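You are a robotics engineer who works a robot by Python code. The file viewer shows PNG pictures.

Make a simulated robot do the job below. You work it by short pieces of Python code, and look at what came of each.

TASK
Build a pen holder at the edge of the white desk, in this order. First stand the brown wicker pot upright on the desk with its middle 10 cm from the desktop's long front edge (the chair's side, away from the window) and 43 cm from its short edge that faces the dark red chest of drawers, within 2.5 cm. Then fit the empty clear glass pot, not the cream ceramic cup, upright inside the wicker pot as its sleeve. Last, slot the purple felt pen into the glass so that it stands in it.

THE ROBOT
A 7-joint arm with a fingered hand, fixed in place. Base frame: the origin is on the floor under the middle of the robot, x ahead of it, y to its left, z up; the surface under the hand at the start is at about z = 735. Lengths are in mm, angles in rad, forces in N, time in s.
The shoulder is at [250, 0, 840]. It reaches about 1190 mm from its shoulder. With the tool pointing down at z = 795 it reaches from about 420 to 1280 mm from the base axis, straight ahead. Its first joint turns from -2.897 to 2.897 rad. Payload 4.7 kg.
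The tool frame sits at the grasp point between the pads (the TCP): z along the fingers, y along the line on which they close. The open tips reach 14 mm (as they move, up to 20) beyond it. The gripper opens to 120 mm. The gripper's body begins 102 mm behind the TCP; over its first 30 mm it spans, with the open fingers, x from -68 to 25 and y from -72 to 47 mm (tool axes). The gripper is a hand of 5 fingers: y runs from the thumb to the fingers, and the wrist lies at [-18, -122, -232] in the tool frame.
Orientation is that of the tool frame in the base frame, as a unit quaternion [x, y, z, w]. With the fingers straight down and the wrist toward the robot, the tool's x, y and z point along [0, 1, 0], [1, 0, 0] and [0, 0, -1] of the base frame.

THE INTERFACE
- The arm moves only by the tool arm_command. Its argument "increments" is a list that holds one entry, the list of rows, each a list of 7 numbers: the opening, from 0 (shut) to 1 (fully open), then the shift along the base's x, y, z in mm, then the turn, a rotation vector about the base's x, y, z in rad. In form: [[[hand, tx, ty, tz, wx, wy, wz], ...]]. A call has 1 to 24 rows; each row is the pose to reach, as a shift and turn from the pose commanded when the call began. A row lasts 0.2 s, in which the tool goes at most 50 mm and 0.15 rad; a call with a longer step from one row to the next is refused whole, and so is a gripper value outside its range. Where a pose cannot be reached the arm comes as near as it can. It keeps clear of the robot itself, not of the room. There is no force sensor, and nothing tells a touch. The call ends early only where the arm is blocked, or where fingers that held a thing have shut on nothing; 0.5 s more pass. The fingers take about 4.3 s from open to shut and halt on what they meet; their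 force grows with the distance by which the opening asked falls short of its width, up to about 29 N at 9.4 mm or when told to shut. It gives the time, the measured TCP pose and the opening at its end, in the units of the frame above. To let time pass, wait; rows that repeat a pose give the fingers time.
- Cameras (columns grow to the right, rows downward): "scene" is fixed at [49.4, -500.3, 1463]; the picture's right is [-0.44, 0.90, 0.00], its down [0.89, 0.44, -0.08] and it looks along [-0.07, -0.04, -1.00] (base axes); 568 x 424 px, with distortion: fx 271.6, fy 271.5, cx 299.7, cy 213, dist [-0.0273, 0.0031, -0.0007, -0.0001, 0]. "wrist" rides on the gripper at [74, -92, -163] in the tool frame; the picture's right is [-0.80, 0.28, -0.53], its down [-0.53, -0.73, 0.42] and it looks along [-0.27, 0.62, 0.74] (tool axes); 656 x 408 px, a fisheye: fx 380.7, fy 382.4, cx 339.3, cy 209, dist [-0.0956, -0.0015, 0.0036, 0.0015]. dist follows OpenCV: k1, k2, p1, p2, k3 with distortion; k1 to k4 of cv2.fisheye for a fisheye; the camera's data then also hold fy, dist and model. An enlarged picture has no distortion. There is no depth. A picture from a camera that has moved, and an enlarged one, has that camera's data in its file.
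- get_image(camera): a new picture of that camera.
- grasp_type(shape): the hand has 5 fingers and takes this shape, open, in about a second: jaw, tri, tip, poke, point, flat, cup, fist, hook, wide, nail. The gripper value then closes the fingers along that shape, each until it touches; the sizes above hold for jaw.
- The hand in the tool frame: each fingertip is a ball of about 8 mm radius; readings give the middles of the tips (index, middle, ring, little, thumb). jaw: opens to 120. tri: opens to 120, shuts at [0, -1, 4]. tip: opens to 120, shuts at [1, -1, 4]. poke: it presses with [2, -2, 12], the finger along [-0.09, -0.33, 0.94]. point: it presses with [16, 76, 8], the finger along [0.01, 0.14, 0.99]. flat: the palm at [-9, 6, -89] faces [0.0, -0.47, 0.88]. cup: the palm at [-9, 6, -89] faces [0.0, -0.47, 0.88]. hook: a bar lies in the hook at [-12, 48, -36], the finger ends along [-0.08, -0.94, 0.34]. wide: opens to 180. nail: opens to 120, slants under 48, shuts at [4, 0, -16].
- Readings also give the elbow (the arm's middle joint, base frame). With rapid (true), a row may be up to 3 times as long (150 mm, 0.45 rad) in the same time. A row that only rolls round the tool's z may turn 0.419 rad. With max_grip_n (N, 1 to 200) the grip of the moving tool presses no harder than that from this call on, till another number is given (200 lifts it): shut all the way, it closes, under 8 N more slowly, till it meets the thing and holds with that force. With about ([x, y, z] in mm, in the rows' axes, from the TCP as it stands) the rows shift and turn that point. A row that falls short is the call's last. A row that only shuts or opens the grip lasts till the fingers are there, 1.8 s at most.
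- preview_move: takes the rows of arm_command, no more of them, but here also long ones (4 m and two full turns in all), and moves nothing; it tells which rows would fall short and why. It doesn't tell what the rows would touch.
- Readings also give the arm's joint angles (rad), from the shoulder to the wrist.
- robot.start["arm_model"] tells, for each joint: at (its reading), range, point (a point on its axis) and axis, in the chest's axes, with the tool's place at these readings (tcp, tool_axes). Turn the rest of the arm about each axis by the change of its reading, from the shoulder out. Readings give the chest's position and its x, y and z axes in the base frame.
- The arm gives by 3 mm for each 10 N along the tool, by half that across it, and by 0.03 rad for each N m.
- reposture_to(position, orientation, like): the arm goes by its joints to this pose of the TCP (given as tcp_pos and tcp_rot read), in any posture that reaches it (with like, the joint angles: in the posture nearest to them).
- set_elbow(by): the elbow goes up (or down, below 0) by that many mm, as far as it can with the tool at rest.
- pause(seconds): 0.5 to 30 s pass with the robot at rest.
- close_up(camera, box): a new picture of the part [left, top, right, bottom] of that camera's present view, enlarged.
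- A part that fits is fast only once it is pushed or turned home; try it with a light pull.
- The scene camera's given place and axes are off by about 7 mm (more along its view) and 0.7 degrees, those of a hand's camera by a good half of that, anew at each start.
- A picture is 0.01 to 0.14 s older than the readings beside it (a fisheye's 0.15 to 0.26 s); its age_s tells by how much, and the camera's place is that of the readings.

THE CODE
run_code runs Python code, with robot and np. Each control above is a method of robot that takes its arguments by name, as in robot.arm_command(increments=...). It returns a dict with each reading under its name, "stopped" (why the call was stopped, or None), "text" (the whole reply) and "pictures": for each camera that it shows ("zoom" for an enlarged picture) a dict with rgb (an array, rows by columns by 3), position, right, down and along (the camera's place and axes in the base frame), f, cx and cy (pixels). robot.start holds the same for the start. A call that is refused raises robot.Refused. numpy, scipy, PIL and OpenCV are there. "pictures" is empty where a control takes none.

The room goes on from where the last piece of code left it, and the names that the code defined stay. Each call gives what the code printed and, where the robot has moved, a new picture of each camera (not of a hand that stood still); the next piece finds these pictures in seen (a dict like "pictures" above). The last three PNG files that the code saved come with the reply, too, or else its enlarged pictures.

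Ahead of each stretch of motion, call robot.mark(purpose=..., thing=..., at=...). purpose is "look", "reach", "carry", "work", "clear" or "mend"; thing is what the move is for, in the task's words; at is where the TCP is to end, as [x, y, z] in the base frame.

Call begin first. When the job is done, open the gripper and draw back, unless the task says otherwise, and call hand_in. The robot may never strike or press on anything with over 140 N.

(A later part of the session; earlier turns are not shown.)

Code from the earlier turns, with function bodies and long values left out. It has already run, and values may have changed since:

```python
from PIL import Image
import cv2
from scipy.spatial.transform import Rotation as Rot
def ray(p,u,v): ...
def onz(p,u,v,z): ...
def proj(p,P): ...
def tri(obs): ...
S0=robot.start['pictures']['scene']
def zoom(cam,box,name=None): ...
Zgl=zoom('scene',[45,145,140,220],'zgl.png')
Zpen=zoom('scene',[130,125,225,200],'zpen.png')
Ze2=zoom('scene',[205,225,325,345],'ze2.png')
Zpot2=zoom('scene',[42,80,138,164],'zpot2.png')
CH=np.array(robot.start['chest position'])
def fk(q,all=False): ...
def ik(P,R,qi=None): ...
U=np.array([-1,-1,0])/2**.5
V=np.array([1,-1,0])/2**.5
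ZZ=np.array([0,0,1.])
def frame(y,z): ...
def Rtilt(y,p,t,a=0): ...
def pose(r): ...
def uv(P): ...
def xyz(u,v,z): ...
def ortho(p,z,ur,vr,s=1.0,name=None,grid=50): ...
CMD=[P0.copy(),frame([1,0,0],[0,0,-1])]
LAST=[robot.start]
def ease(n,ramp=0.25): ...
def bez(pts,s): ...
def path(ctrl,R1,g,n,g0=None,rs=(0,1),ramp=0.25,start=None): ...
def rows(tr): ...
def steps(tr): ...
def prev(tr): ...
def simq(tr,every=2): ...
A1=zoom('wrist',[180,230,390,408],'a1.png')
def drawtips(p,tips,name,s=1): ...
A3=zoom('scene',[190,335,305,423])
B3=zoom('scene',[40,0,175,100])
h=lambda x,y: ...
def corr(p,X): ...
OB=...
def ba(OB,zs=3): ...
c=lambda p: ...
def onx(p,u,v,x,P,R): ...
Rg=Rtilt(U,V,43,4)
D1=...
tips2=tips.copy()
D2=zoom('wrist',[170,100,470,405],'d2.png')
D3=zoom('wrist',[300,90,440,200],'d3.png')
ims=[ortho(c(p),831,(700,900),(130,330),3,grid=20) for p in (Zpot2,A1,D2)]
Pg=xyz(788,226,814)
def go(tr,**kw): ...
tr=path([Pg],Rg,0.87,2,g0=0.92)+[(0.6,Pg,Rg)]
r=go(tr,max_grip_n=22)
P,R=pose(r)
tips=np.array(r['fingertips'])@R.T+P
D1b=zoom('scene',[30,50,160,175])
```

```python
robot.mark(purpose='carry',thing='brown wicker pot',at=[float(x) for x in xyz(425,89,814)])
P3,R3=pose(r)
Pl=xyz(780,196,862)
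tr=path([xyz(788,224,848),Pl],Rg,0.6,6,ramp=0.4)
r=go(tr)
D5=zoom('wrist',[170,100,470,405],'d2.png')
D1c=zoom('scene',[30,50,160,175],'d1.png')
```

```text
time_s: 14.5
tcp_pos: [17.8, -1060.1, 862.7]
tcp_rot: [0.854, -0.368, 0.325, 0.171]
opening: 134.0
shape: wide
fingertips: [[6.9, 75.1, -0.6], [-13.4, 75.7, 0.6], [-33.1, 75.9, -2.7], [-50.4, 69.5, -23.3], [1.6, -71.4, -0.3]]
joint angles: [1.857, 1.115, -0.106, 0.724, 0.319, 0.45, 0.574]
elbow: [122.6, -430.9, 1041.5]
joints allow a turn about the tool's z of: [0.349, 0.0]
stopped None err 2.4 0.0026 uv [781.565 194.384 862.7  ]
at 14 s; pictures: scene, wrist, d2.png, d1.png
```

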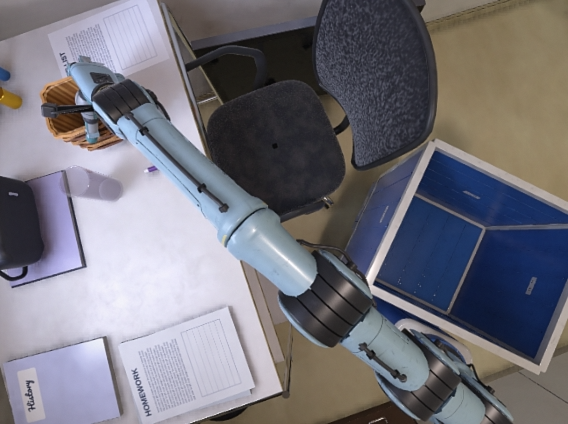

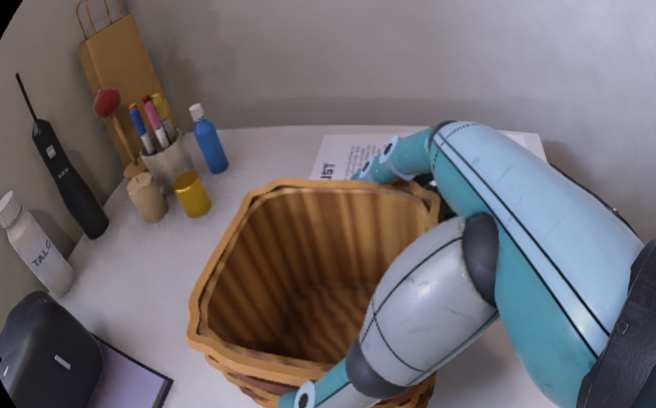

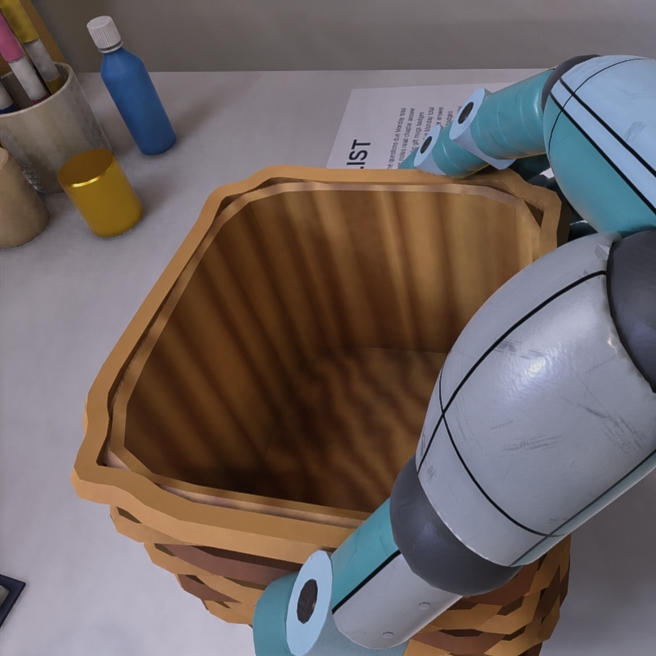

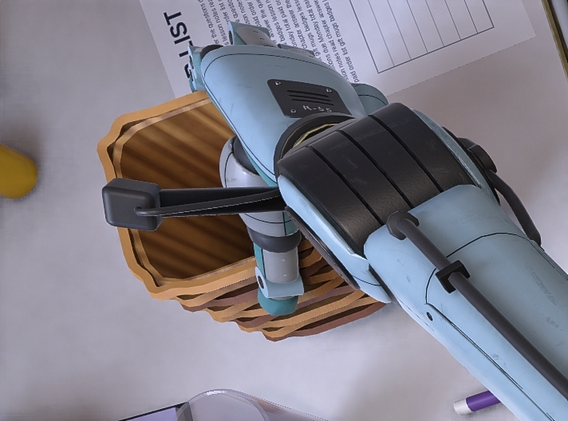

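```python
ZD=733
for p,q in ((Zpen,(389,0)),(Zpen,(523,420)),(Ze2,(156,0)),(Ze2,(270,350)),(A3,h(897,527)),(A3,h(730,0)),(A3,h(20,840))): print(uv(onz(c(p),*q,ZD)))
Pt=xyz(424,88,813)
tr=path([xyz(755,105,880),xyz(640,85,880),xyz(424,88,895),Pt+ZZ*22],Rg,0.6,18,ramp=0.3)
simq(tr,1); prev(tr)
for g,p,_ in tr:
    pc=uv(p)[:2]+[4,10]; d=np.maximum(np.abs(np.array([632,267])-pc)-66,0); print(round(np.linalg.norm(d)-36),end=' ')
ims=[ortho(c(D1b),832,(700,900),(130,330),3,grid=20),ortho(c(D1b),733,(700,900),(130,330),3,grid=20),ortho(c(D1c),881,(692.8,892.8),(98.3,298.3),3,grid=20)]
Image.fromarray(np.hstack([i[:600,:600] for i in ims])).save('o1.png')
```

```text
[725.105  -2.076 733.   ]
[509.452  -1.619 733.   ]
[439.683  -1.867 733.   ]
[169.529  -2.898 733.   ]
[ -2.54   -2.799 733.   ]
[143.65  -3.44 733.  ]
[ -2.935 246.131 733.   ]
0 [779. 192. 863.] [ 1.86  1.1  -0.1   0.74  0.34  0.44  0.56] 0.0 wrist [  -1. -842. 1014.]
1 [774. 181. 865.] [ 1.87  1.06 -0.08  0.8   0.38  0.42  0.51] 0.0 wrist [  -6. -831. 1016.]
2 [765. 164. 868.] [ 1.88  0.98 -0.05  0.89  0.44  0.38  0.43] 0.0 wrist [ -11. -812. 1019.]
3 [748. 146. 872.] [ 1.89  0.89 -0.01  1.    0.54  0.33  0.33] 0.0 wrist [ -12. -788. 1023.]
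4 [725. 130. 875.] [1.9  0.79 0.05 1.1  0.65 0.28 0.21] 0.0 wrist [  -7. -760. 1026.]
5 [699. 118. 877.] [1.89 0.69 0.12 1.18 0.77 0.24 0.09] 0.0 wrist [   4. -733. 1028.]
6 [671. 110. 878.] [ 1.89  0.58  0.21  1.24  0.89  0.21 -0.03] 0.0 wrist [  17. -707. 1029.]
7 [642. 103. 879.] [ 1.88  0.47  0.32  1.27  1.    0.19 -0.13] 0.0 wrist [  33. -682. 1030.]
8 [613.  98. 880.] [ 1.87  0.36  0.44  1.28  1.08  0.17 -0.22] 0.0 wrist [  50. -659. 1031.]
9 [585.  95. 880.] [ 1.85  0.26  0.55  1.29  1.15  0.15 -0.27] 0.0 wrist [  68. -636. 1031.]
10 [555.  92. 879.] [ 1.83  0.15  0.66  1.3   1.2   0.13 -0.31] 0.0 wrist [  86. -613. 1030.]
11 [526.  90. 877.] [ 1.81  0.05  0.77  1.31  1.23  0.11 -0.34] 0.0 wrist [ 106. -591. 1028.]
12 [497.  89. 874.] [ 1.79 -0.05  0.86  1.32  1.26  0.08 -0.36] 0.0 wrist [ 125. -570. 1025.]
13 [470.  88. 869.] [ 1.76 -0.14  0.96  1.32  1.28  0.06 -0.36] 0.0 wrist [ 144. -550. 1020.]
14 [446.  88. 861.] [ 1.74 -0.22  1.05  1.32  1.3   0.04 -0.36] 0.0 wrist [ 161. -533. 1012.]
15 [430.  88. 850.] [ 1.72 -0.29  1.14  1.3   1.31  0.02 -0.36] 0.0 wrist [ 172. -522. 1001.]
16 [424.  88. 839.] [ 1.71 -0.32  1.21  1.27  1.31  0.02 -0.37] 0.0 wrist [ 176. -518.  990.]
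17 [424.  88. 835.] [ 1.71 -0.33  1.23  1.25  1.31  0.02 -0.37] 0.0 wrist [ 176. -517.  986.]
steps (np.float64(29.196959363178554), 2.5035401230651484e-17)
every row is in reach
fingertips at the last pose, as now bent (base frame): [[143.0, -786.0, 845.0], [132.0, -776.0, 831.0], [120.0, -765.0, 819.0], [108.0, -740.0, 821.0], [248.0, -685.0, 833.0]]
49 45 40 34 32 37 45 52 57 60 63 71 85 102 119 131 136 136
at 14 s; pictures: scene, wrist, o1.png
```

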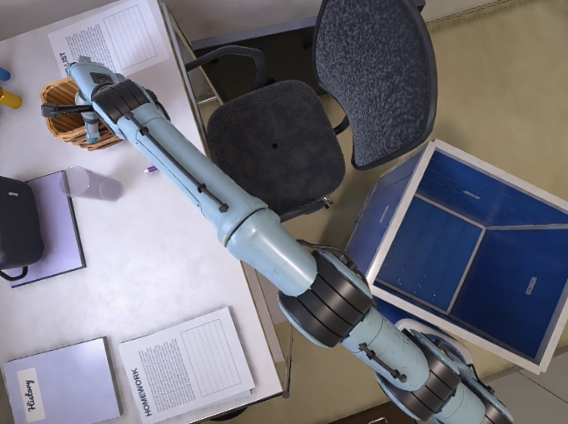

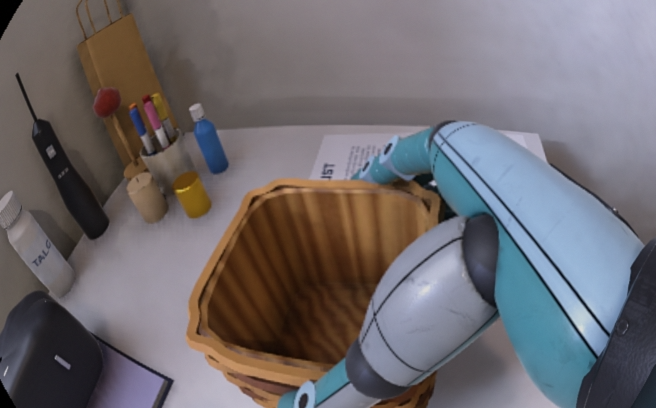

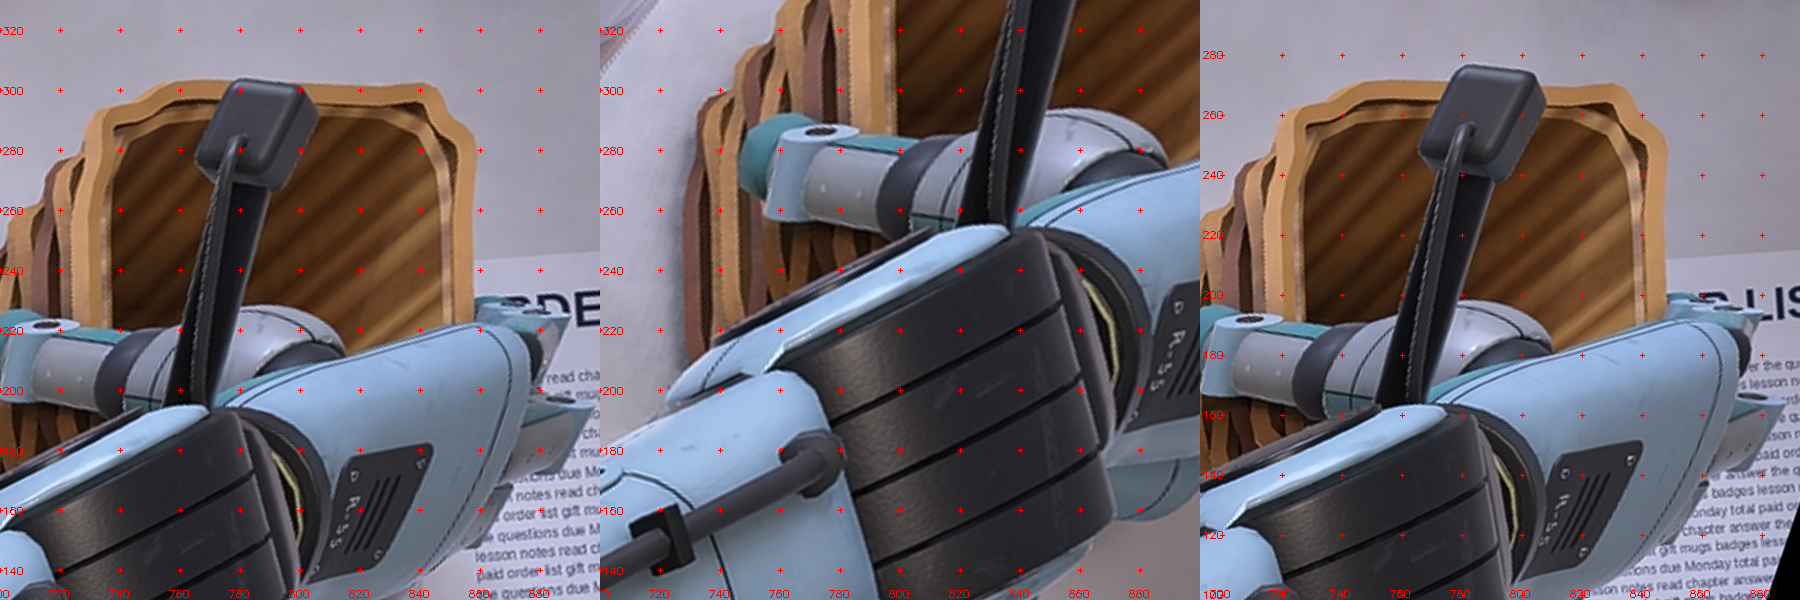

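```python
Pt=xyz(423,87,813.5); Rt=Rot.from_rotvec([0,0,np.radians(1.5)]).as_matrix()@Rg
robot.mark(purpose='carry',thing='brown wicker pot',at=[float(x) for x in Pt])
tr=path([xyz(755,105,880),xyz(640,85,880),xyz(423,87,900),xyz(423,87,860),Pt],Rt,0.6,23,ramp=0.36)
print([uv(t[1]).round() for t in tr[-8:]],steps(tr))
r=go(tr)
D6=zoom('wrist',[170,100,470,405],'d2.png')
q=proj(c(S0),xyz(428,98,790))[0]; print(q)
E1=zoom('scene',[int(q[0]-60),int(q[1]-50),int(q[0]+60),int(q[1]+50)],'d1.png')
```

```text
[array([489.,  88., 874.]), array([466.,  88., 869.]), array([446.,  87., 861.]), array([431.,  87., 849.]), array([425.,  87., 835.]), array([423.,  87., 823.]), array([423.,  87., 816.]), array([423.,  87., 814.])] (np.float64(25.38523824183972), 0.0015402072942901925)
time_s: 19.4
tcp_pos: [194.1, -730.3, 814.4]
tcp_rot: [0.858, -0.356, 0.329, 0.166]
opening: 134.0
shape: wide
fingertips: [[6.3, 75.1, -0.4], [-13.4, 75.7, 0.6], [-32.9, 74.9, -2.6], [-50.4, 69.5, -23.3], [1.4, -71.9, 0.6]]
joint angles: [1.724, -0.365, 1.339, 1.182, 1.58, 0.051, -0.654]
elbow: [229.3, -136.0, 1171.9]
joints allow a turn about the tool's z of: [0.175, -0.175]
stopped None err 1.6 0.0023 uv [423.698  85.843 814.4  ]
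[183.549 242.312]
at 19 s; pictures: scene, wrist, d2.png, d1.png
```

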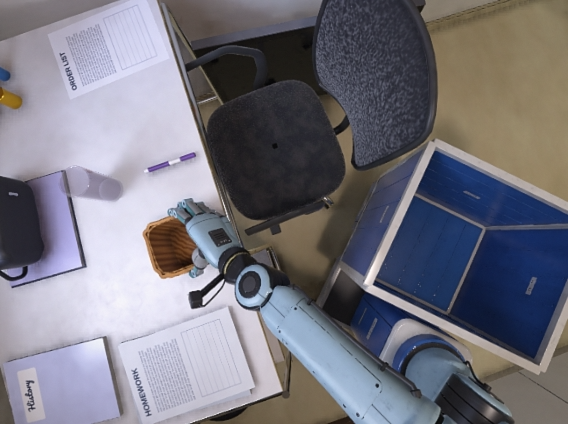

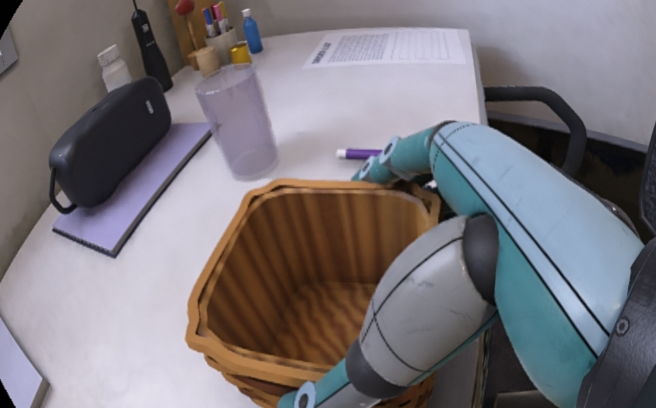

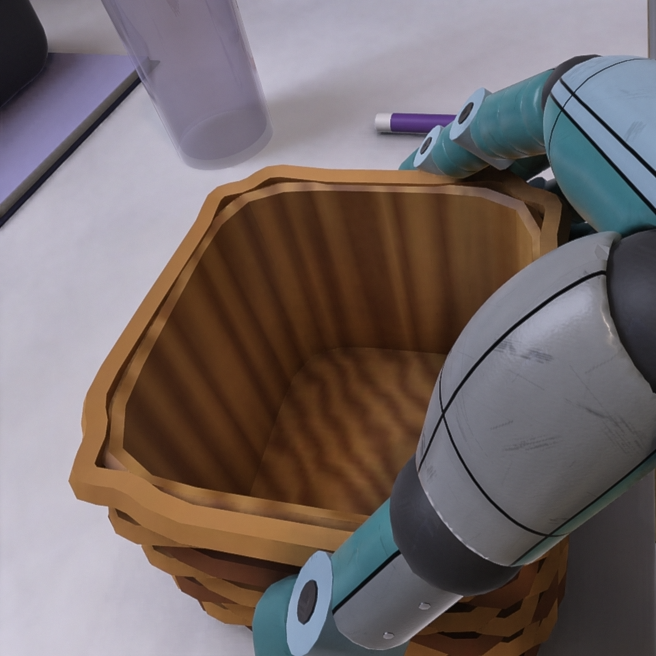

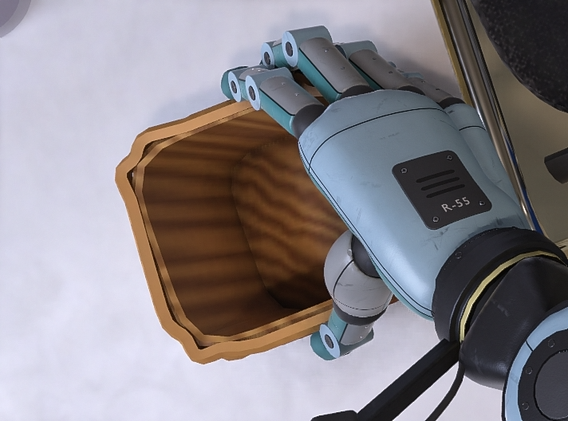

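```python
W4=seen['wrist'];S4=seen['scene'];P4,R4=pose(r);tips4=np.array(r['fingertips'])@R4.T+P4
F1=zoom('wrist',[175,50,305,190],'f1.png')
F2=zoom('wrist',[320,120,420,195],'f2.png')
F3=zoom('wrist',[295,15,490,100],'f3.png')
```

```text
at 19 s; pictures: f1.png, f2.png, f3.png
```

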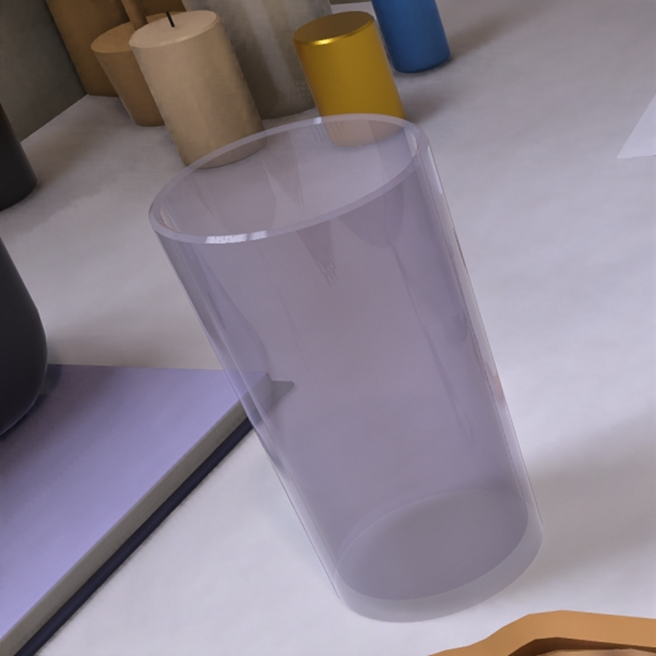

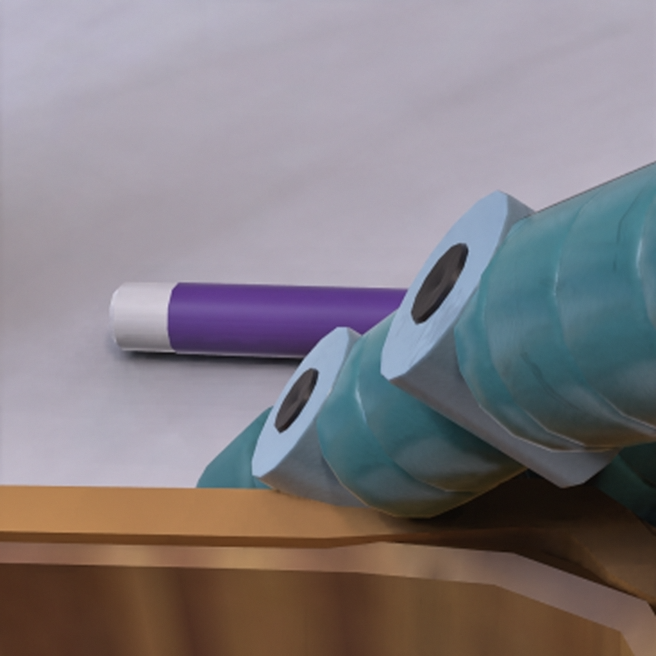

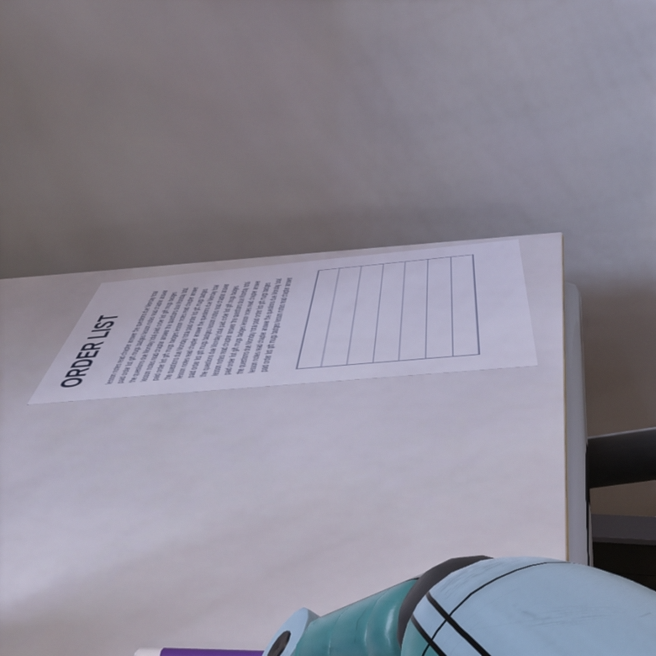

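```python
OB['pc'][0].append((F3,102,283));OB['tc'][0].append((F3,318,269.5));OB['O'][0].append((F3,72,382.5))
OB['tc2']=([(F3,473,255),(B3,*h(815,59))],'desk',0.7)
OB['tc3']=([(F3,479,354),(B3,*h(985,481))],'desk',0.7)
OB['pc3']=([(F3,538,364),(B3,*h(1086,505))],'desk',0.7)
OB['dip4']=([(F2,296,400),(E1,236,86)],None,0.5)
OB['pip4']=([(F2,440,283),(E1,252.5,93.5)],None,0.5)
OB['tip4']=([(D6,309,601),(E1,329.5,342)],None,0.5)
OB['gtop']=([(F1,289,178),(Zgl,182,206)],None,1.2)
OB['pen']=([(F2,174,318),(Zpen,124,252)],None,1.0)
OB['pc4']=([(D6,70,480),(E1,194,361)],None,1.5)
for n in ('p1','p2','p3','p4'): OB[n]=(OB[n][0],None,2.5)
for n in ('pc','T','tc','O'): OB[n]=(OB[n][0],'desk',1.0)
XC,PTS=ba(OB)
for n in ('dip4','pip4','tip4'): print(n,R4.T@(PTS[n]-P4))
```

```text
cost 15.637109865612215 cam [-2.94  10.059 22.445 -0.006 -0.003  0.007 -0.527 -0.256 -8.461  0.004
 -0.003  0.011] desk 731.0487197395186
pc [1124.8  324.9  731. ] [0.9, 0.2, 1.1, 0.0]
tc [1114.9  158.7  731.1] [1.2, 0.4, 0.9]
O [943.7 290.  731. ] [0.5, 0.3, 0.3]
T [1057.5  305.3  731. ] [1.3, 0.4, 1.5]
dip [884.7 123.3 958. ] [0.0, 0.0]
pip [863.5 106.8 975.8] [0.0, 0.0]
tip [713.7 141.4 931.7] [0.0, 0.0]
itip [888.  130.2 941.5] [0.9, 1.8]
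mtip [889.5 117.9 924.6] [0.8]
mtip0 [168.8  83.2 940.4] [0.6]
ttip [692.2 149.  914.7] [0.9]
p1 [858.3 290.8 824.2] [0.3, 1.0, 0.7]
p2 [842.7 305.8 825.6] [0.9, 2.3, 1.4]
p3 [854.4 194.5 832.5] [0.2, 0.2, 0.1]
p4 [725.7 284.9 840. ] [1.6, 0.8, 2.1]
dc [ -4.4  -0.5 731. ] [0.0, 0.0]
hc [ 35.7  55.3 749.3] [0.2, 0.2]
htc [ 53.6  87.5 743.7] [0.0, 0.0]
post [-16.6  -5.8 730.1] [0.1, 0.1]
ttip2 [695.7 219.3 824.2] [0.5]
tc2 [1121.2   55.1  730.9] [0.5, 0.2]
tc3 [952.4  43.5 731. ] [0.1, 0.1]
pc3 [932.6  12.2 731.2] [0.7, 0.6]
dip4 [493.8  84.  842.6] [0.4, 0.4]
pip4 [482.   66.6 865.8] [0.1, 0.1]
tip4 [349.2  77.5 839.8] [0.2, 0.2]
gtop [630.1 267.6 851.2] [0.3, 0.3]
pen [646.6 152.7 736.4] [0.1, 0.1]
pc4 [363.3 151.3 833.4] [0.1, 0.1]
dip4 [ 16.592  71.452 -18.18 ]
pip4 [ 19.983  61.19  -47.525]
tip4 [ 12.711 -72.886 -27.97 ]
at 19 s; pictures: none, as the robot has not moved
```

```python
ZD=731.5
def circ(cu,cv,z,rad): return np.array([xyz(cu+rad*np.cos(a),cv+rad*np.sin(a),z) for a in np.linspace(0,2*np.pi,60)])
def over(p,curves,s=1):
    im=cv2.resize(p['rgb'],None,fx=s,fy=s,interpolation=cv2.INTER_CUBIC)
    for cu in curves:
        for q in proj(c(p),cu): cv2.circle(im,tuple(int(round((x+.5)*s-.5)) for x in q),1,(255,0,0),-1)
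    return im
cs=[circ(630.1,267.6,851.2,35.8),circ(630.1,267.6,731.5,33)]
a=over(F1,cs);b=over(Zgl,cs); bb=np.zeros((656,568,3),np.uint8);bb[:421]=b
Image.fromarray(np.hstack([a,bb])).save('g.png')
ims=[ortho(c(E1),831,(330,530),(-20,200),3,grid=20),ortho(c(D6),831,(330,530),(-20,200),3,grid=20)]
Image.fromarray(np.hstack(ims)).save('o1.png')
ims=[ortho(c(E1),736,(330,530),(-20,200),3,grid=20),ortho(c(D6),736,(330,530),(-20,200),3,grid=20)]
Image.fromarray(np.hstack(ims)).save('o2.png')
def Rz(d): return Rot.from_rotvec([0,0,np.radians(d)]).as_matrix()
G=xyz(630,267.6,836)
for yaw in (0,20,40):
  for t,a in ((0,0),(0,5),(0,10),(10,0),(10,5),(20,0)):
    R=Rz(yaw)@Rtilt(U,V,t,a); p=G+R[:,0]*3; q,e=ik(p,R,r['joint angles']); print(yaw,t,a,round(np.linalg.norm(p+R@[-18,-122,-232]-CH)),q,round(e,1))
```

```text
0 0 0 936 [ 1.568  1.324 -0.172  0.271  2.676 -1.247 -2.312] 8.0
0 0 5 920 [ 1.552  1.155  0.022  0.343  2.58  -1.132 -2.223] 0.0
0 0 10 905 [ 1.537  1.     0.189  0.431  2.458 -1.01  -2.103] 0.0
0 10 0 908 [ 1.6    1.004  0.173  0.405  2.761 -0.999 -2.212] 0.0
0 10 5 893 [ 1.582  0.901  0.277  0.477  2.638 -0.892 -2.101] 0.0
0 20 0 880 [ 1.633  0.903  0.11   0.734  2.842 -0.718 -2.143] 0.0
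20 0 0 918 [ 1.607  1.178 -0.171  0.569  2.842 -0.976 -2.646] 3.4
20 0 5 897 [ 1.601  0.925  0.248  0.459  2.783 -0.851 -2.59 ] 0.0
20 0 10 877 [ 1.593  0.821  0.34   0.553  2.671 -0.707 -2.482] 0.0
20 10 0 902 [ 1.618  1.048 -0.172  0.865  2.842 -0.725 -2.506] 32.3
20 10 5 882 [ 1.626  1.018 -0.172  0.939  2.842 -0.619 -2.5  ] 14.4
20 20 0 887 [1.694 0.85  0.368 0.439 0.108 0.768 0.381] 0.0
40 0 0 915 [ 1.658  1.057  0.138  0.336  0.     0.965 -0.   ] 0.0
40 0 5 893 [ 1.658  0.878  0.346  0.402  0.     0.783 -0.001] 0.0
40 0 10 871 [ 1.658  0.759  0.483  0.451  0.     0.628 -0.001] 0.0
40 10 0 914 [ 1.704  1.059  0.135  0.351  0.204  0.959 -0.05 ] 0.0
40 10 5 892 [ 1.702  0.885  0.325  0.432  0.228  0.776 -0.08 ] 0.0
40 20 0 913 [ 1.747  1.068  0.136  0.361  0.407  0.963 -0.099] 0.0
at 19 s; pictures: g.png, o1.png, o2.png
```

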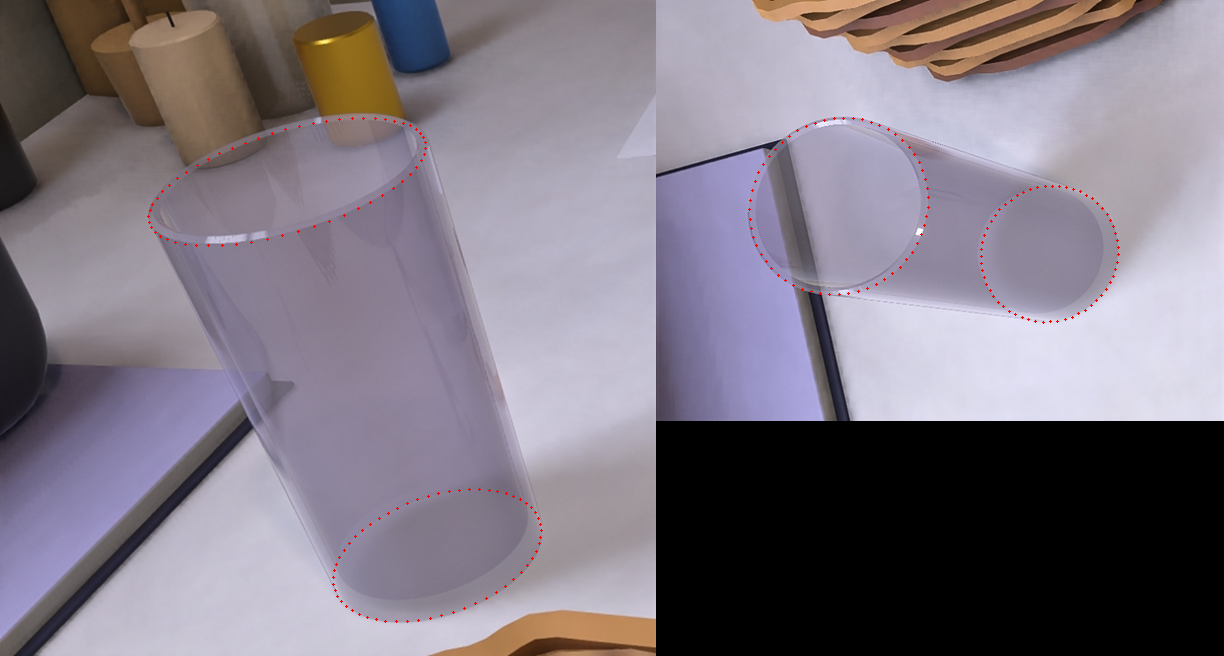

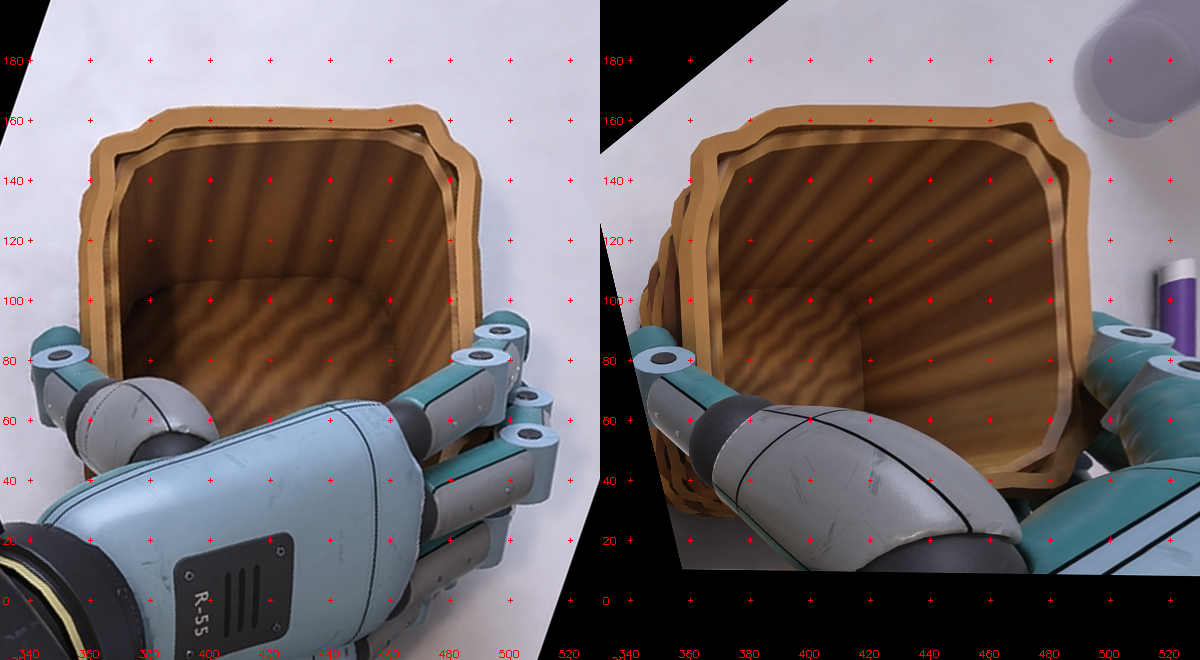

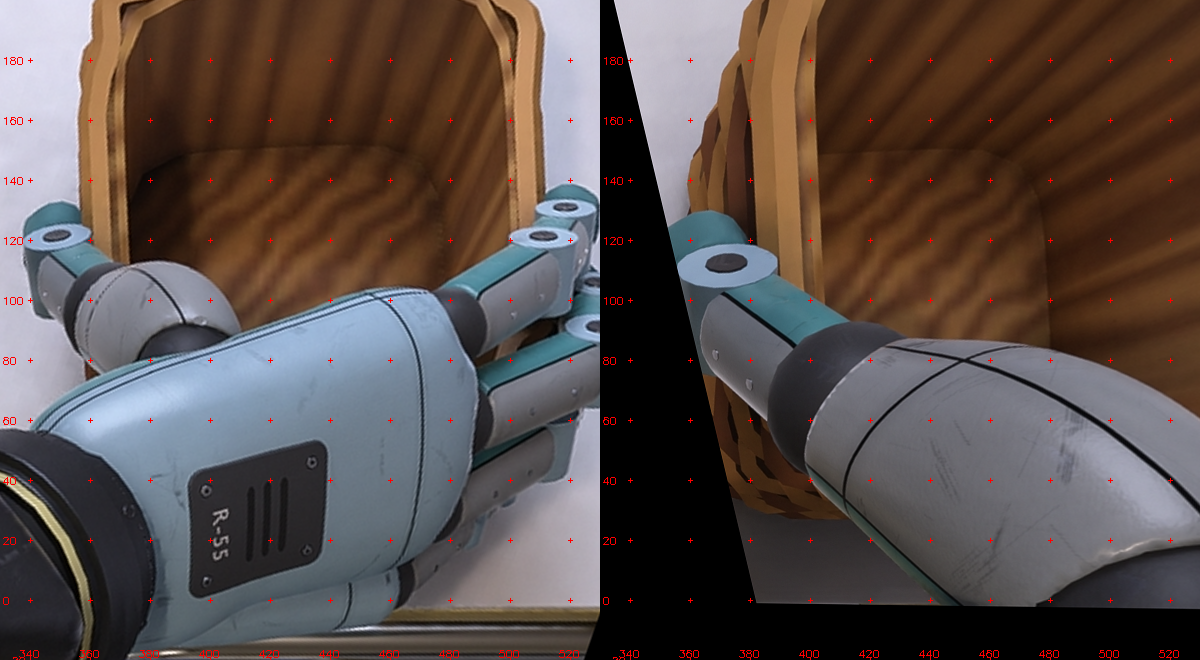

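```python
Pc=xyz(425,84,890); Rc=Rz(1.5)@Rtilt(U,V,30,4)
tr=[(0.92,CMD[0].copy(),CMD[1].copy())]+path([xyz(423,80,850),Pc],Rc,0.92,7,rs=(0.0,1),ramp=0.4)
simq(tr,1); pr=prev(tr)
if 'every row is in reach' in pr['text']:
    robot.mark(purpose='clear',thing='brown wicker pot',at=[float(x) for x in Pc])
    r=go(tr)
```

```text
0 [423.  87. 814.] [ 1.72 -0.36  1.34  1.18  1.58  0.05 -0.65] 0.0 wrist [ 171. -517.  965.]
1 [423.  86. 818.] [ 1.72 -0.34  1.29  1.22  1.57  0.04 -0.65] 0.0 wrist [ 172. -517.  971.]
2 [423.  85. 829.] [ 1.72 -0.27  1.13  1.33  1.55  0.02 -0.65] 0.0 wrist [ 174. -520.  987.]
3 [423.  83. 844.] [ 1.71 -0.15  0.89  1.48  1.55 -0.01 -0.67] 0.0 wrist [ 178. -524. 1009.]
4 [424.  83. 859.] [ 1.7  -0.    0.58  1.66  1.58 -0.04 -0.73] 0.0 wrist [ 183. -529. 1031.]
5 [424.  83. 874.] [ 1.69  0.19  0.18  1.87  1.79 -0.07 -0.96] 0.0 wrist [ 189. -535. 1053.]
6 [425.  84. 886.] [ 1.68  0.28 -0.    1.95  2.13 -0.11 -1.32] 0.0 wrist [ 193. -540. 1069.]
7 [425.  84. 890.] [ 1.67  0.29 -0.04  1.95  2.22 -0.13 -1.42] 0.0 wrist [ 195. -542. 1074.]
steps (np.float64(15.318989882516684), 0.04522752423282583)
every row is in reach
fingertips at the last pose, as now bent (base frame): [[143.0, -787.0, 899.0], [129.0, -775.0, 889.0], [116.0, -762.0, 881.0], [103.0, -739.0, 889.0], [243.0, -680.0, 887.0]]
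time_s: 22.6
tcp_pos: [191.3, -729.7, 890.0]
tcp_rot: [0.894, -0.365, 0.228, 0.127]
opening: 165.5
shape: wide
fingertips: [[7.4, 91.0, -11.8], [-12.9, 90.7, -11.1], [-32.9, 92.2, -15.8], [-52.1, 88.0, -38.9], [0.4, -93.4, -11.9]]
joint angles: [1.672, 0.351, -0.152, 2.016, 2.187, -0.126, -1.382]
elbow: [230.0, -174.5, 1300.0]
joints allow a turn about the tool's z of: [1.222, 0.0]
stopped None err 0.6 0.0026 uv [425.254  83.439 890.   ]
at 23 s; pictures: scene, wrist
```

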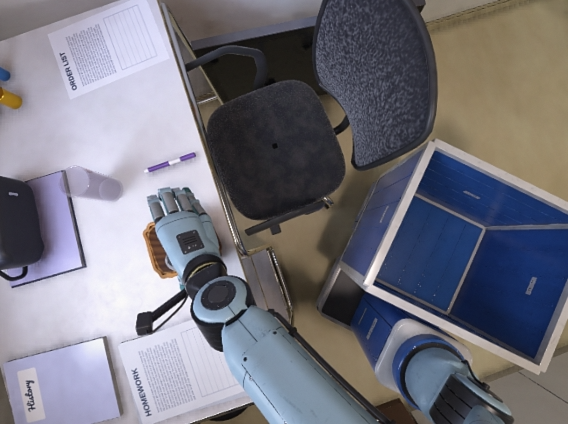

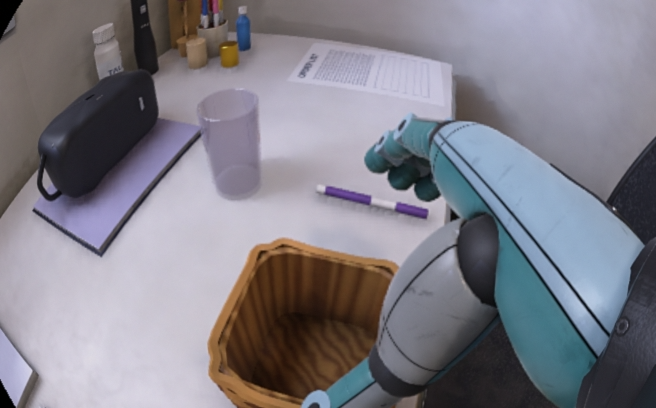

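```python
W5=seen['wrist'];P5,R5=pose(r)
G1=zoom('wrist',[305,160,445,240],'g1.png')
G2=zoom('wrist',[195,225,410,407])
ims=[ortho(c(G1),737.5,(610,690),(0,190),4,grid=20),ortho(c(Zpen),737.5,(610,690),(0,190),4,grid=20),ortho(c(G2),831,(340,510),(0,190),4,grid=20)]
Image.fromarray(np.hstack(ims)).save('o1.png')
def simseq(poses,q=None):
    q=np.array(LAST[0]['joint angles']) if q is None else q; st=list(CMD)
    for nm,P,R in poses:
        em=0;Q=[q]
        for g,p,rr in path([P],R,1,14,start=st):
            q,e=ik(p,rr,q); em=max(em,e);Q.append(q)
        print(nm,q.round(2),'err',round(em,1),'maxstep',np.abs(np.diff(Q,axis=0)).max().round(2),'d',round(np.linalg.norm(P+R@[-18,-122,-232]-CH)),'wrist',uv(P+R@[-18,-122,-232]).round()); st=[P,R]
    return q
Rgl=Rtilt(U,V,8,1)
base=[('above',xyz(625,260,895),Rgl),('glass',xyz(630,270,845),Rgl),('up',xyz(570,220,970),Rgl),('over',xyz(425,102,970),Rgl),('in',xyz(425,102,851),Rgl),('out',xyz(425,102,900),Rgl)]
simseq(base+[('pen1',xyz(647,40,745),Rtilt(U,V,0,0)),('up',xyz(600,70,900),Rtilt(U,V,-20,0)),('over',xyz(425,99,1010),Rz(60)@Rtilt(U,V,-90,0)),('in',xyz(425,99,880),Rz(60)@Rtilt(U,V,-90,0))])
print()
simseq(base+[('pen2',xyz(647,150,745),Rtilt(U,V,-35,0)),('up',xyz(600,140,900),Rtilt(U,V,-10,0)),('over',xyz(425,99,1010),Rtilt(U,V,55,0)),('in',xyz(425,99,880),Rtilt(U,V,55,0))]);
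```

```text
above [ 1.59  1.18 -0.28  0.6   2.74 -1.08 -2.24] err 0.0 maxstep 0.18 d 916 wrist [ 499.  210. 1120.]
glass [ 1.59  1.2  -0.26  0.65  2.72 -1.   -2.2 ] err 0.0 maxstep 0.01 d 912 wrist [ 504.  220. 1070.]
up [ 1.58  0.92 -0.3   0.96  2.71 -1.01 -2.19] err 0.0 maxstep 0.04 d 880 wrist [ 444.  170. 1195.]
over [ 1.56  0.44 -0.24  1.69  2.58 -0.76 -1.98] err 0.0 maxstep 0.08 d 714 wrist [ 299.   52. 1195.]
in [ 1.56  0.48 -0.15  1.81  2.38 -0.56 -1.73] err 0.0 maxstep 0.02 d 662 wrist [ 299.   52. 1076.]
out [ 1.56  0.46 -0.19  1.77  2.48 -0.64 -1.85] err 0.0 maxstep 0.01 d 682 wrist [ 299.   52. 1125.]
pen1 [ 1.79  0.88 -0.17  1.38  2.52 -0.58 -2.14] err 0.0 maxstep 0.04 d 789 wrist [525.  22. 977.]
up [ 1.65  0.91 -0.27  1.11  2.43 -1.15 -2.33] err 0.0 maxstep 0.05 d 853 wrist [ 478.  132. 1124.]
over [ 1.32  0.44 -0.11  1.94  1.11 -1.09 -2.32] err 0.0 maxstep 0.12 d 611 wrist [ 163.  109. 1028.]
in [ 1.32  0.57 -0.01  1.97  1.01 -1.21 -2.08] err 0.0 maxstep 0.02 d 584 wrist [163. 109. 898.]

above [ 1.59  1.18 -0.28  0.6   2.74 -1.08 -2.24] err 0.0 maxstep 0.18 d 916 wrist [ 499.  210. 1120.]
glass [ 1.59  1.2  -0.26  0.65  2.72 -1.   -2.2 ] err 0.0 maxstep 0.01 d 912 wrist [ 504.  220. 1070.]
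up [ 1.58  0.92 -0.3   0.96  2.71 -1.01 -2.19] err 0.0 maxstep 0.04 d 880 wrist [ 444.  170. 1195.]
over [ 1.56  0.44 -0.24  1.69  2.58 -0.76 -1.98] err 0.0 maxstep 0.08 d 714 wrist [ 299.   52. 1195.]
in [ 1.56  0.48 -0.15  1.81  2.38 -0.56 -1.73] err 0.0 maxstep 0.02 d 662 wrist [ 299.   52. 1076.]
out [ 1.56  0.46 -0.19  1.77  2.48 -0.64 -1.85] err 0.0 maxstep 0.01 d 682 wrist [ 299.   52. 1125.]
pen2 [ 1.57  1.46 -0.17  0.27  2.29 -1.46 -2.53] err 8.6 maxstep 0.3 d 937 wrist [525. 268. 945.]
up [ 1.62  1.52 -0.43  0.05  2.61 -1.63 -2.59] err 25.1 maxstep 0.16 d 875 wrist [ 478.  163. 1132.]
over [ 1.57  1.29 -0.43  0.05  2.84 -1.68 -2.04] err 267.0 maxstep 0.07 d 598 wrist [ 303. -101. 1128.]
in [ 1.57  1.45 -0.43  0.05  2.84 -1.62 -2.03] err 310.8 maxstep 0.01 d 547 wrist [ 303. -101.  998.]
at 23 s; pictures: g1.png, o1.png
```

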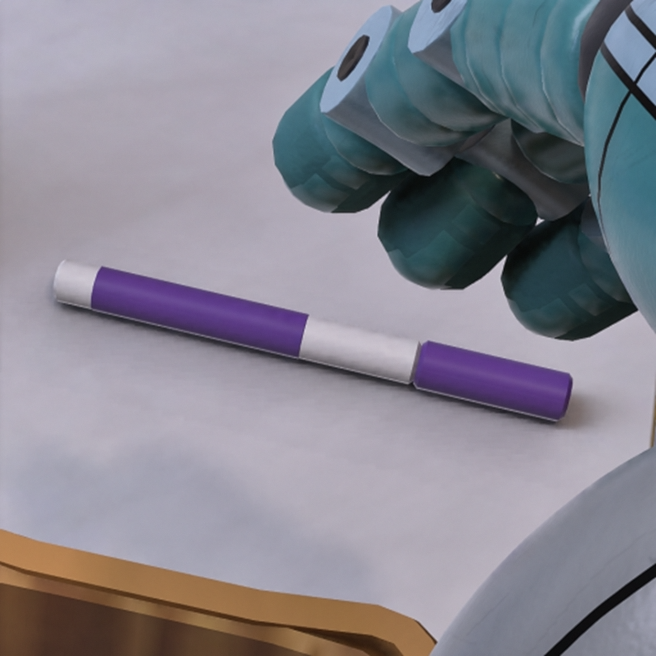

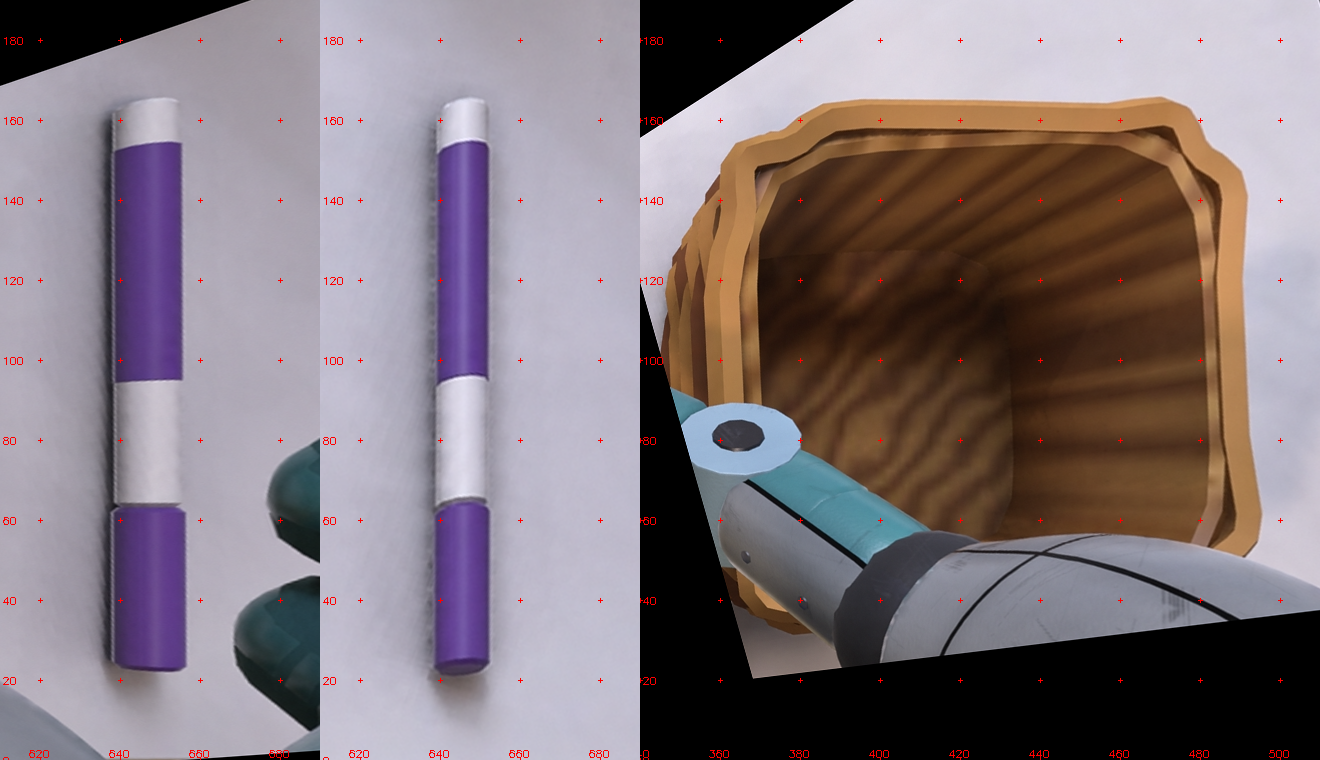

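```python
Pgl=xyz(630,268.5,844.5)
tr=path([xyz(540,190,915),xyz(632,268,915),xyz(630,267,900),Pgl],Rgl,0.58,16,g0=0.92,rs=(0,0.8),ramp=0.4)
simq(tr,3)
for g,p,rr in tr[6:]:
    o=g*90+8; T=np.array([[7,o,6],[-13,o,7],[-33,o,2],[-51,o,-18],[0,-o,5]])@rr.T+p
    d=[np.hypot(max(np.linalg.norm(uv(t)[:2]-[630,267.6])-36,0),max(t[2]-851,0))-9 for t in T]; print(uv(p).round(),round(min(d),1))
pr=prev(tr)
if 'every row is in reach' in pr['text']:
    robot.mark(purpose='reach',thing='clear glass pot',at=[float(x) for x in Pgl])
    r=go(tr)
    P,R=pose(r); tips=np.array(r['fingertips'])@R.T+P
    print([uv(t).round(1) for t in tips])
    H1=zoom('wrist',[220,150,460,407],'h1.png')
```

```text
0 [427.  86. 891.] [ 1.67  0.36 -0.16  2.    2.25 -0.14 -1.44] 0.0 wrist [ 195. -546. 1076.]
3 [462. 118. 897.] [ 1.65  0.46 -0.19  1.84  2.52 -0.27 -1.75] 0.0 wrist [ 202. -604. 1092.]
6 [522. 171. 906.] [ 1.62  0.65 -0.23  1.53  2.65 -0.52 -1.96] 0.0 wrist [ 214. -703. 1115.]
9 [584. 227. 907.] [ 1.6   0.92 -0.28  1.08  2.71 -0.83 -2.12] 0.0 wrist [ 226. -809. 1128.]
12 [629. 267. 874.] [ 1.59  1.21 -0.27  0.59  2.73 -1.07 -2.23] 0.0 wrist [ 231. -879. 1099.]
15 [630. 268. 844.] [ 1.59  1.19 -0.26  0.67  2.72 -1.   -2.2 ] 0.0 wrist [ 232. -881. 1070.]
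[522. 171. 906.] 70.2
[542. 190. 907.] 56.1
[563. 209. 908.] 47.7
[584. 227. 907.] 42.8
[605. 245. 903.] 37.4
[622. 260. 892.] 29.9
[629. 267. 874.] 20.0
[630. 268. 858.] 15.2
[630. 268. 848.] 15.1
[630. 268. 844.] 15.1
steps (np.float64(28.024322755765436), 0.04257343239810507)
every row is in reach
fingertips at the last pose, as now bent (base frame): [[116.0, -1073.0, 860.0], [102.0, -1059.0, 856.0], [87.0, -1045.0, 858.0], [74.0, -1026.0, 878.0], [242.0, -939.0, 855.0]]
time_s: 26.4
tcp_pos: [175.6, -1006.8, 845.2]
tcp_rot: [0.921, -0.383, 0.062, 0.034]
opening: 115.6
shape: wide
fingertips: [[6.7, 60.1, 4.7], [-13.2, 60.7, 4.9], [-33.5, 62.4, 0.1], [-51.4, 61.3, -18.2], [-0.6, -67.1, 2.8]]
joint angles: [1.593, 1.183, -0.236, 0.649, 2.717, -1.0, -2.197]
elbow: [238.9, -448.0, 1041.9]
joints allow a turn about the tool's z of: [0.175, -0.175]
stopped None err 2.4 0.0028 uv [632.295 268.276 845.2  ]
[array([692.5, 275.3, 842.4]), array([693. , 255.7, 839.4]), array([694.6, 234.9, 841.3]), array([693.2, 214.6, 856.9]), array([565.2, 268.3, 841.3])]
at 26 s; pictures: scene, wrist, h1.png
```

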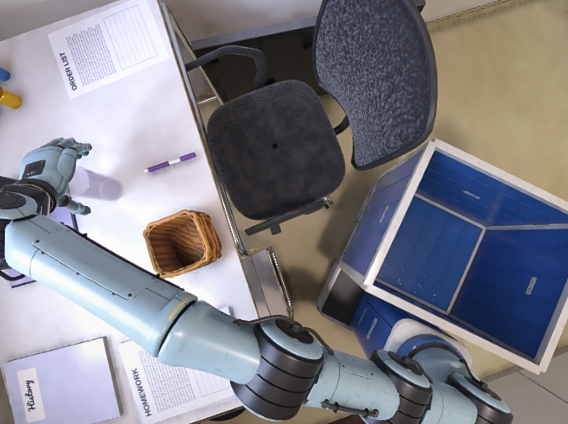

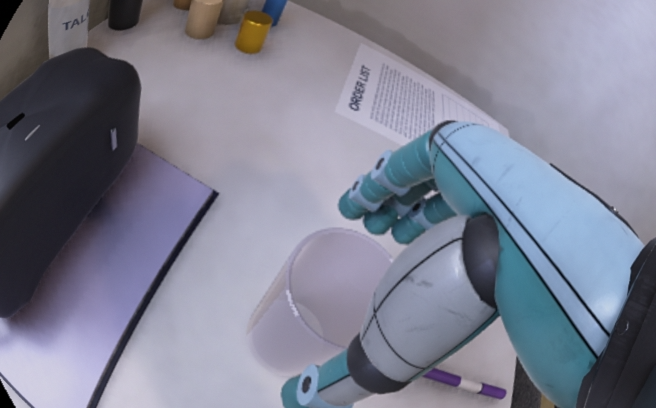

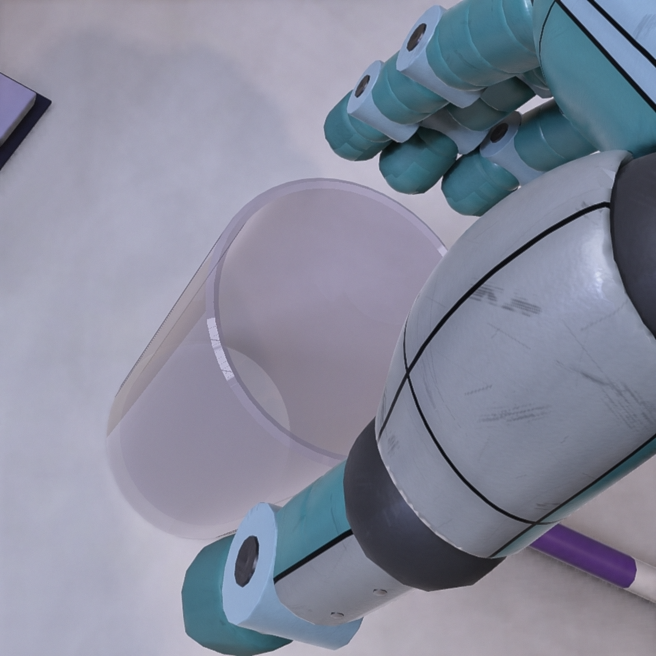

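```python
Image.fromarray(over(H1,cs)).save('h1.png')
E2=zoom('scene',[133,198,233,288],'e2.png')
ims=[ortho(c(E2),831,(340,510),(-10,180),3,grid=20),ortho(c(E2),732,(340,510),(-10,180),3,grid=20)]
a=np.hstack(ims)
ims=[ortho(c(p),738,(395,508.3),(60,180),3,grid=20) for p in (E2,D6,G2)]
b=np.clip(np.hstack(ims)*2.0,0,255).astype(np.uint8)
Image.fromarray(np.vstack([a[:,:1020],b[:,:1020]])).save('o1.png')
```

```text
at 26 s; pictures: h1.png, e2.png, o1.png
```

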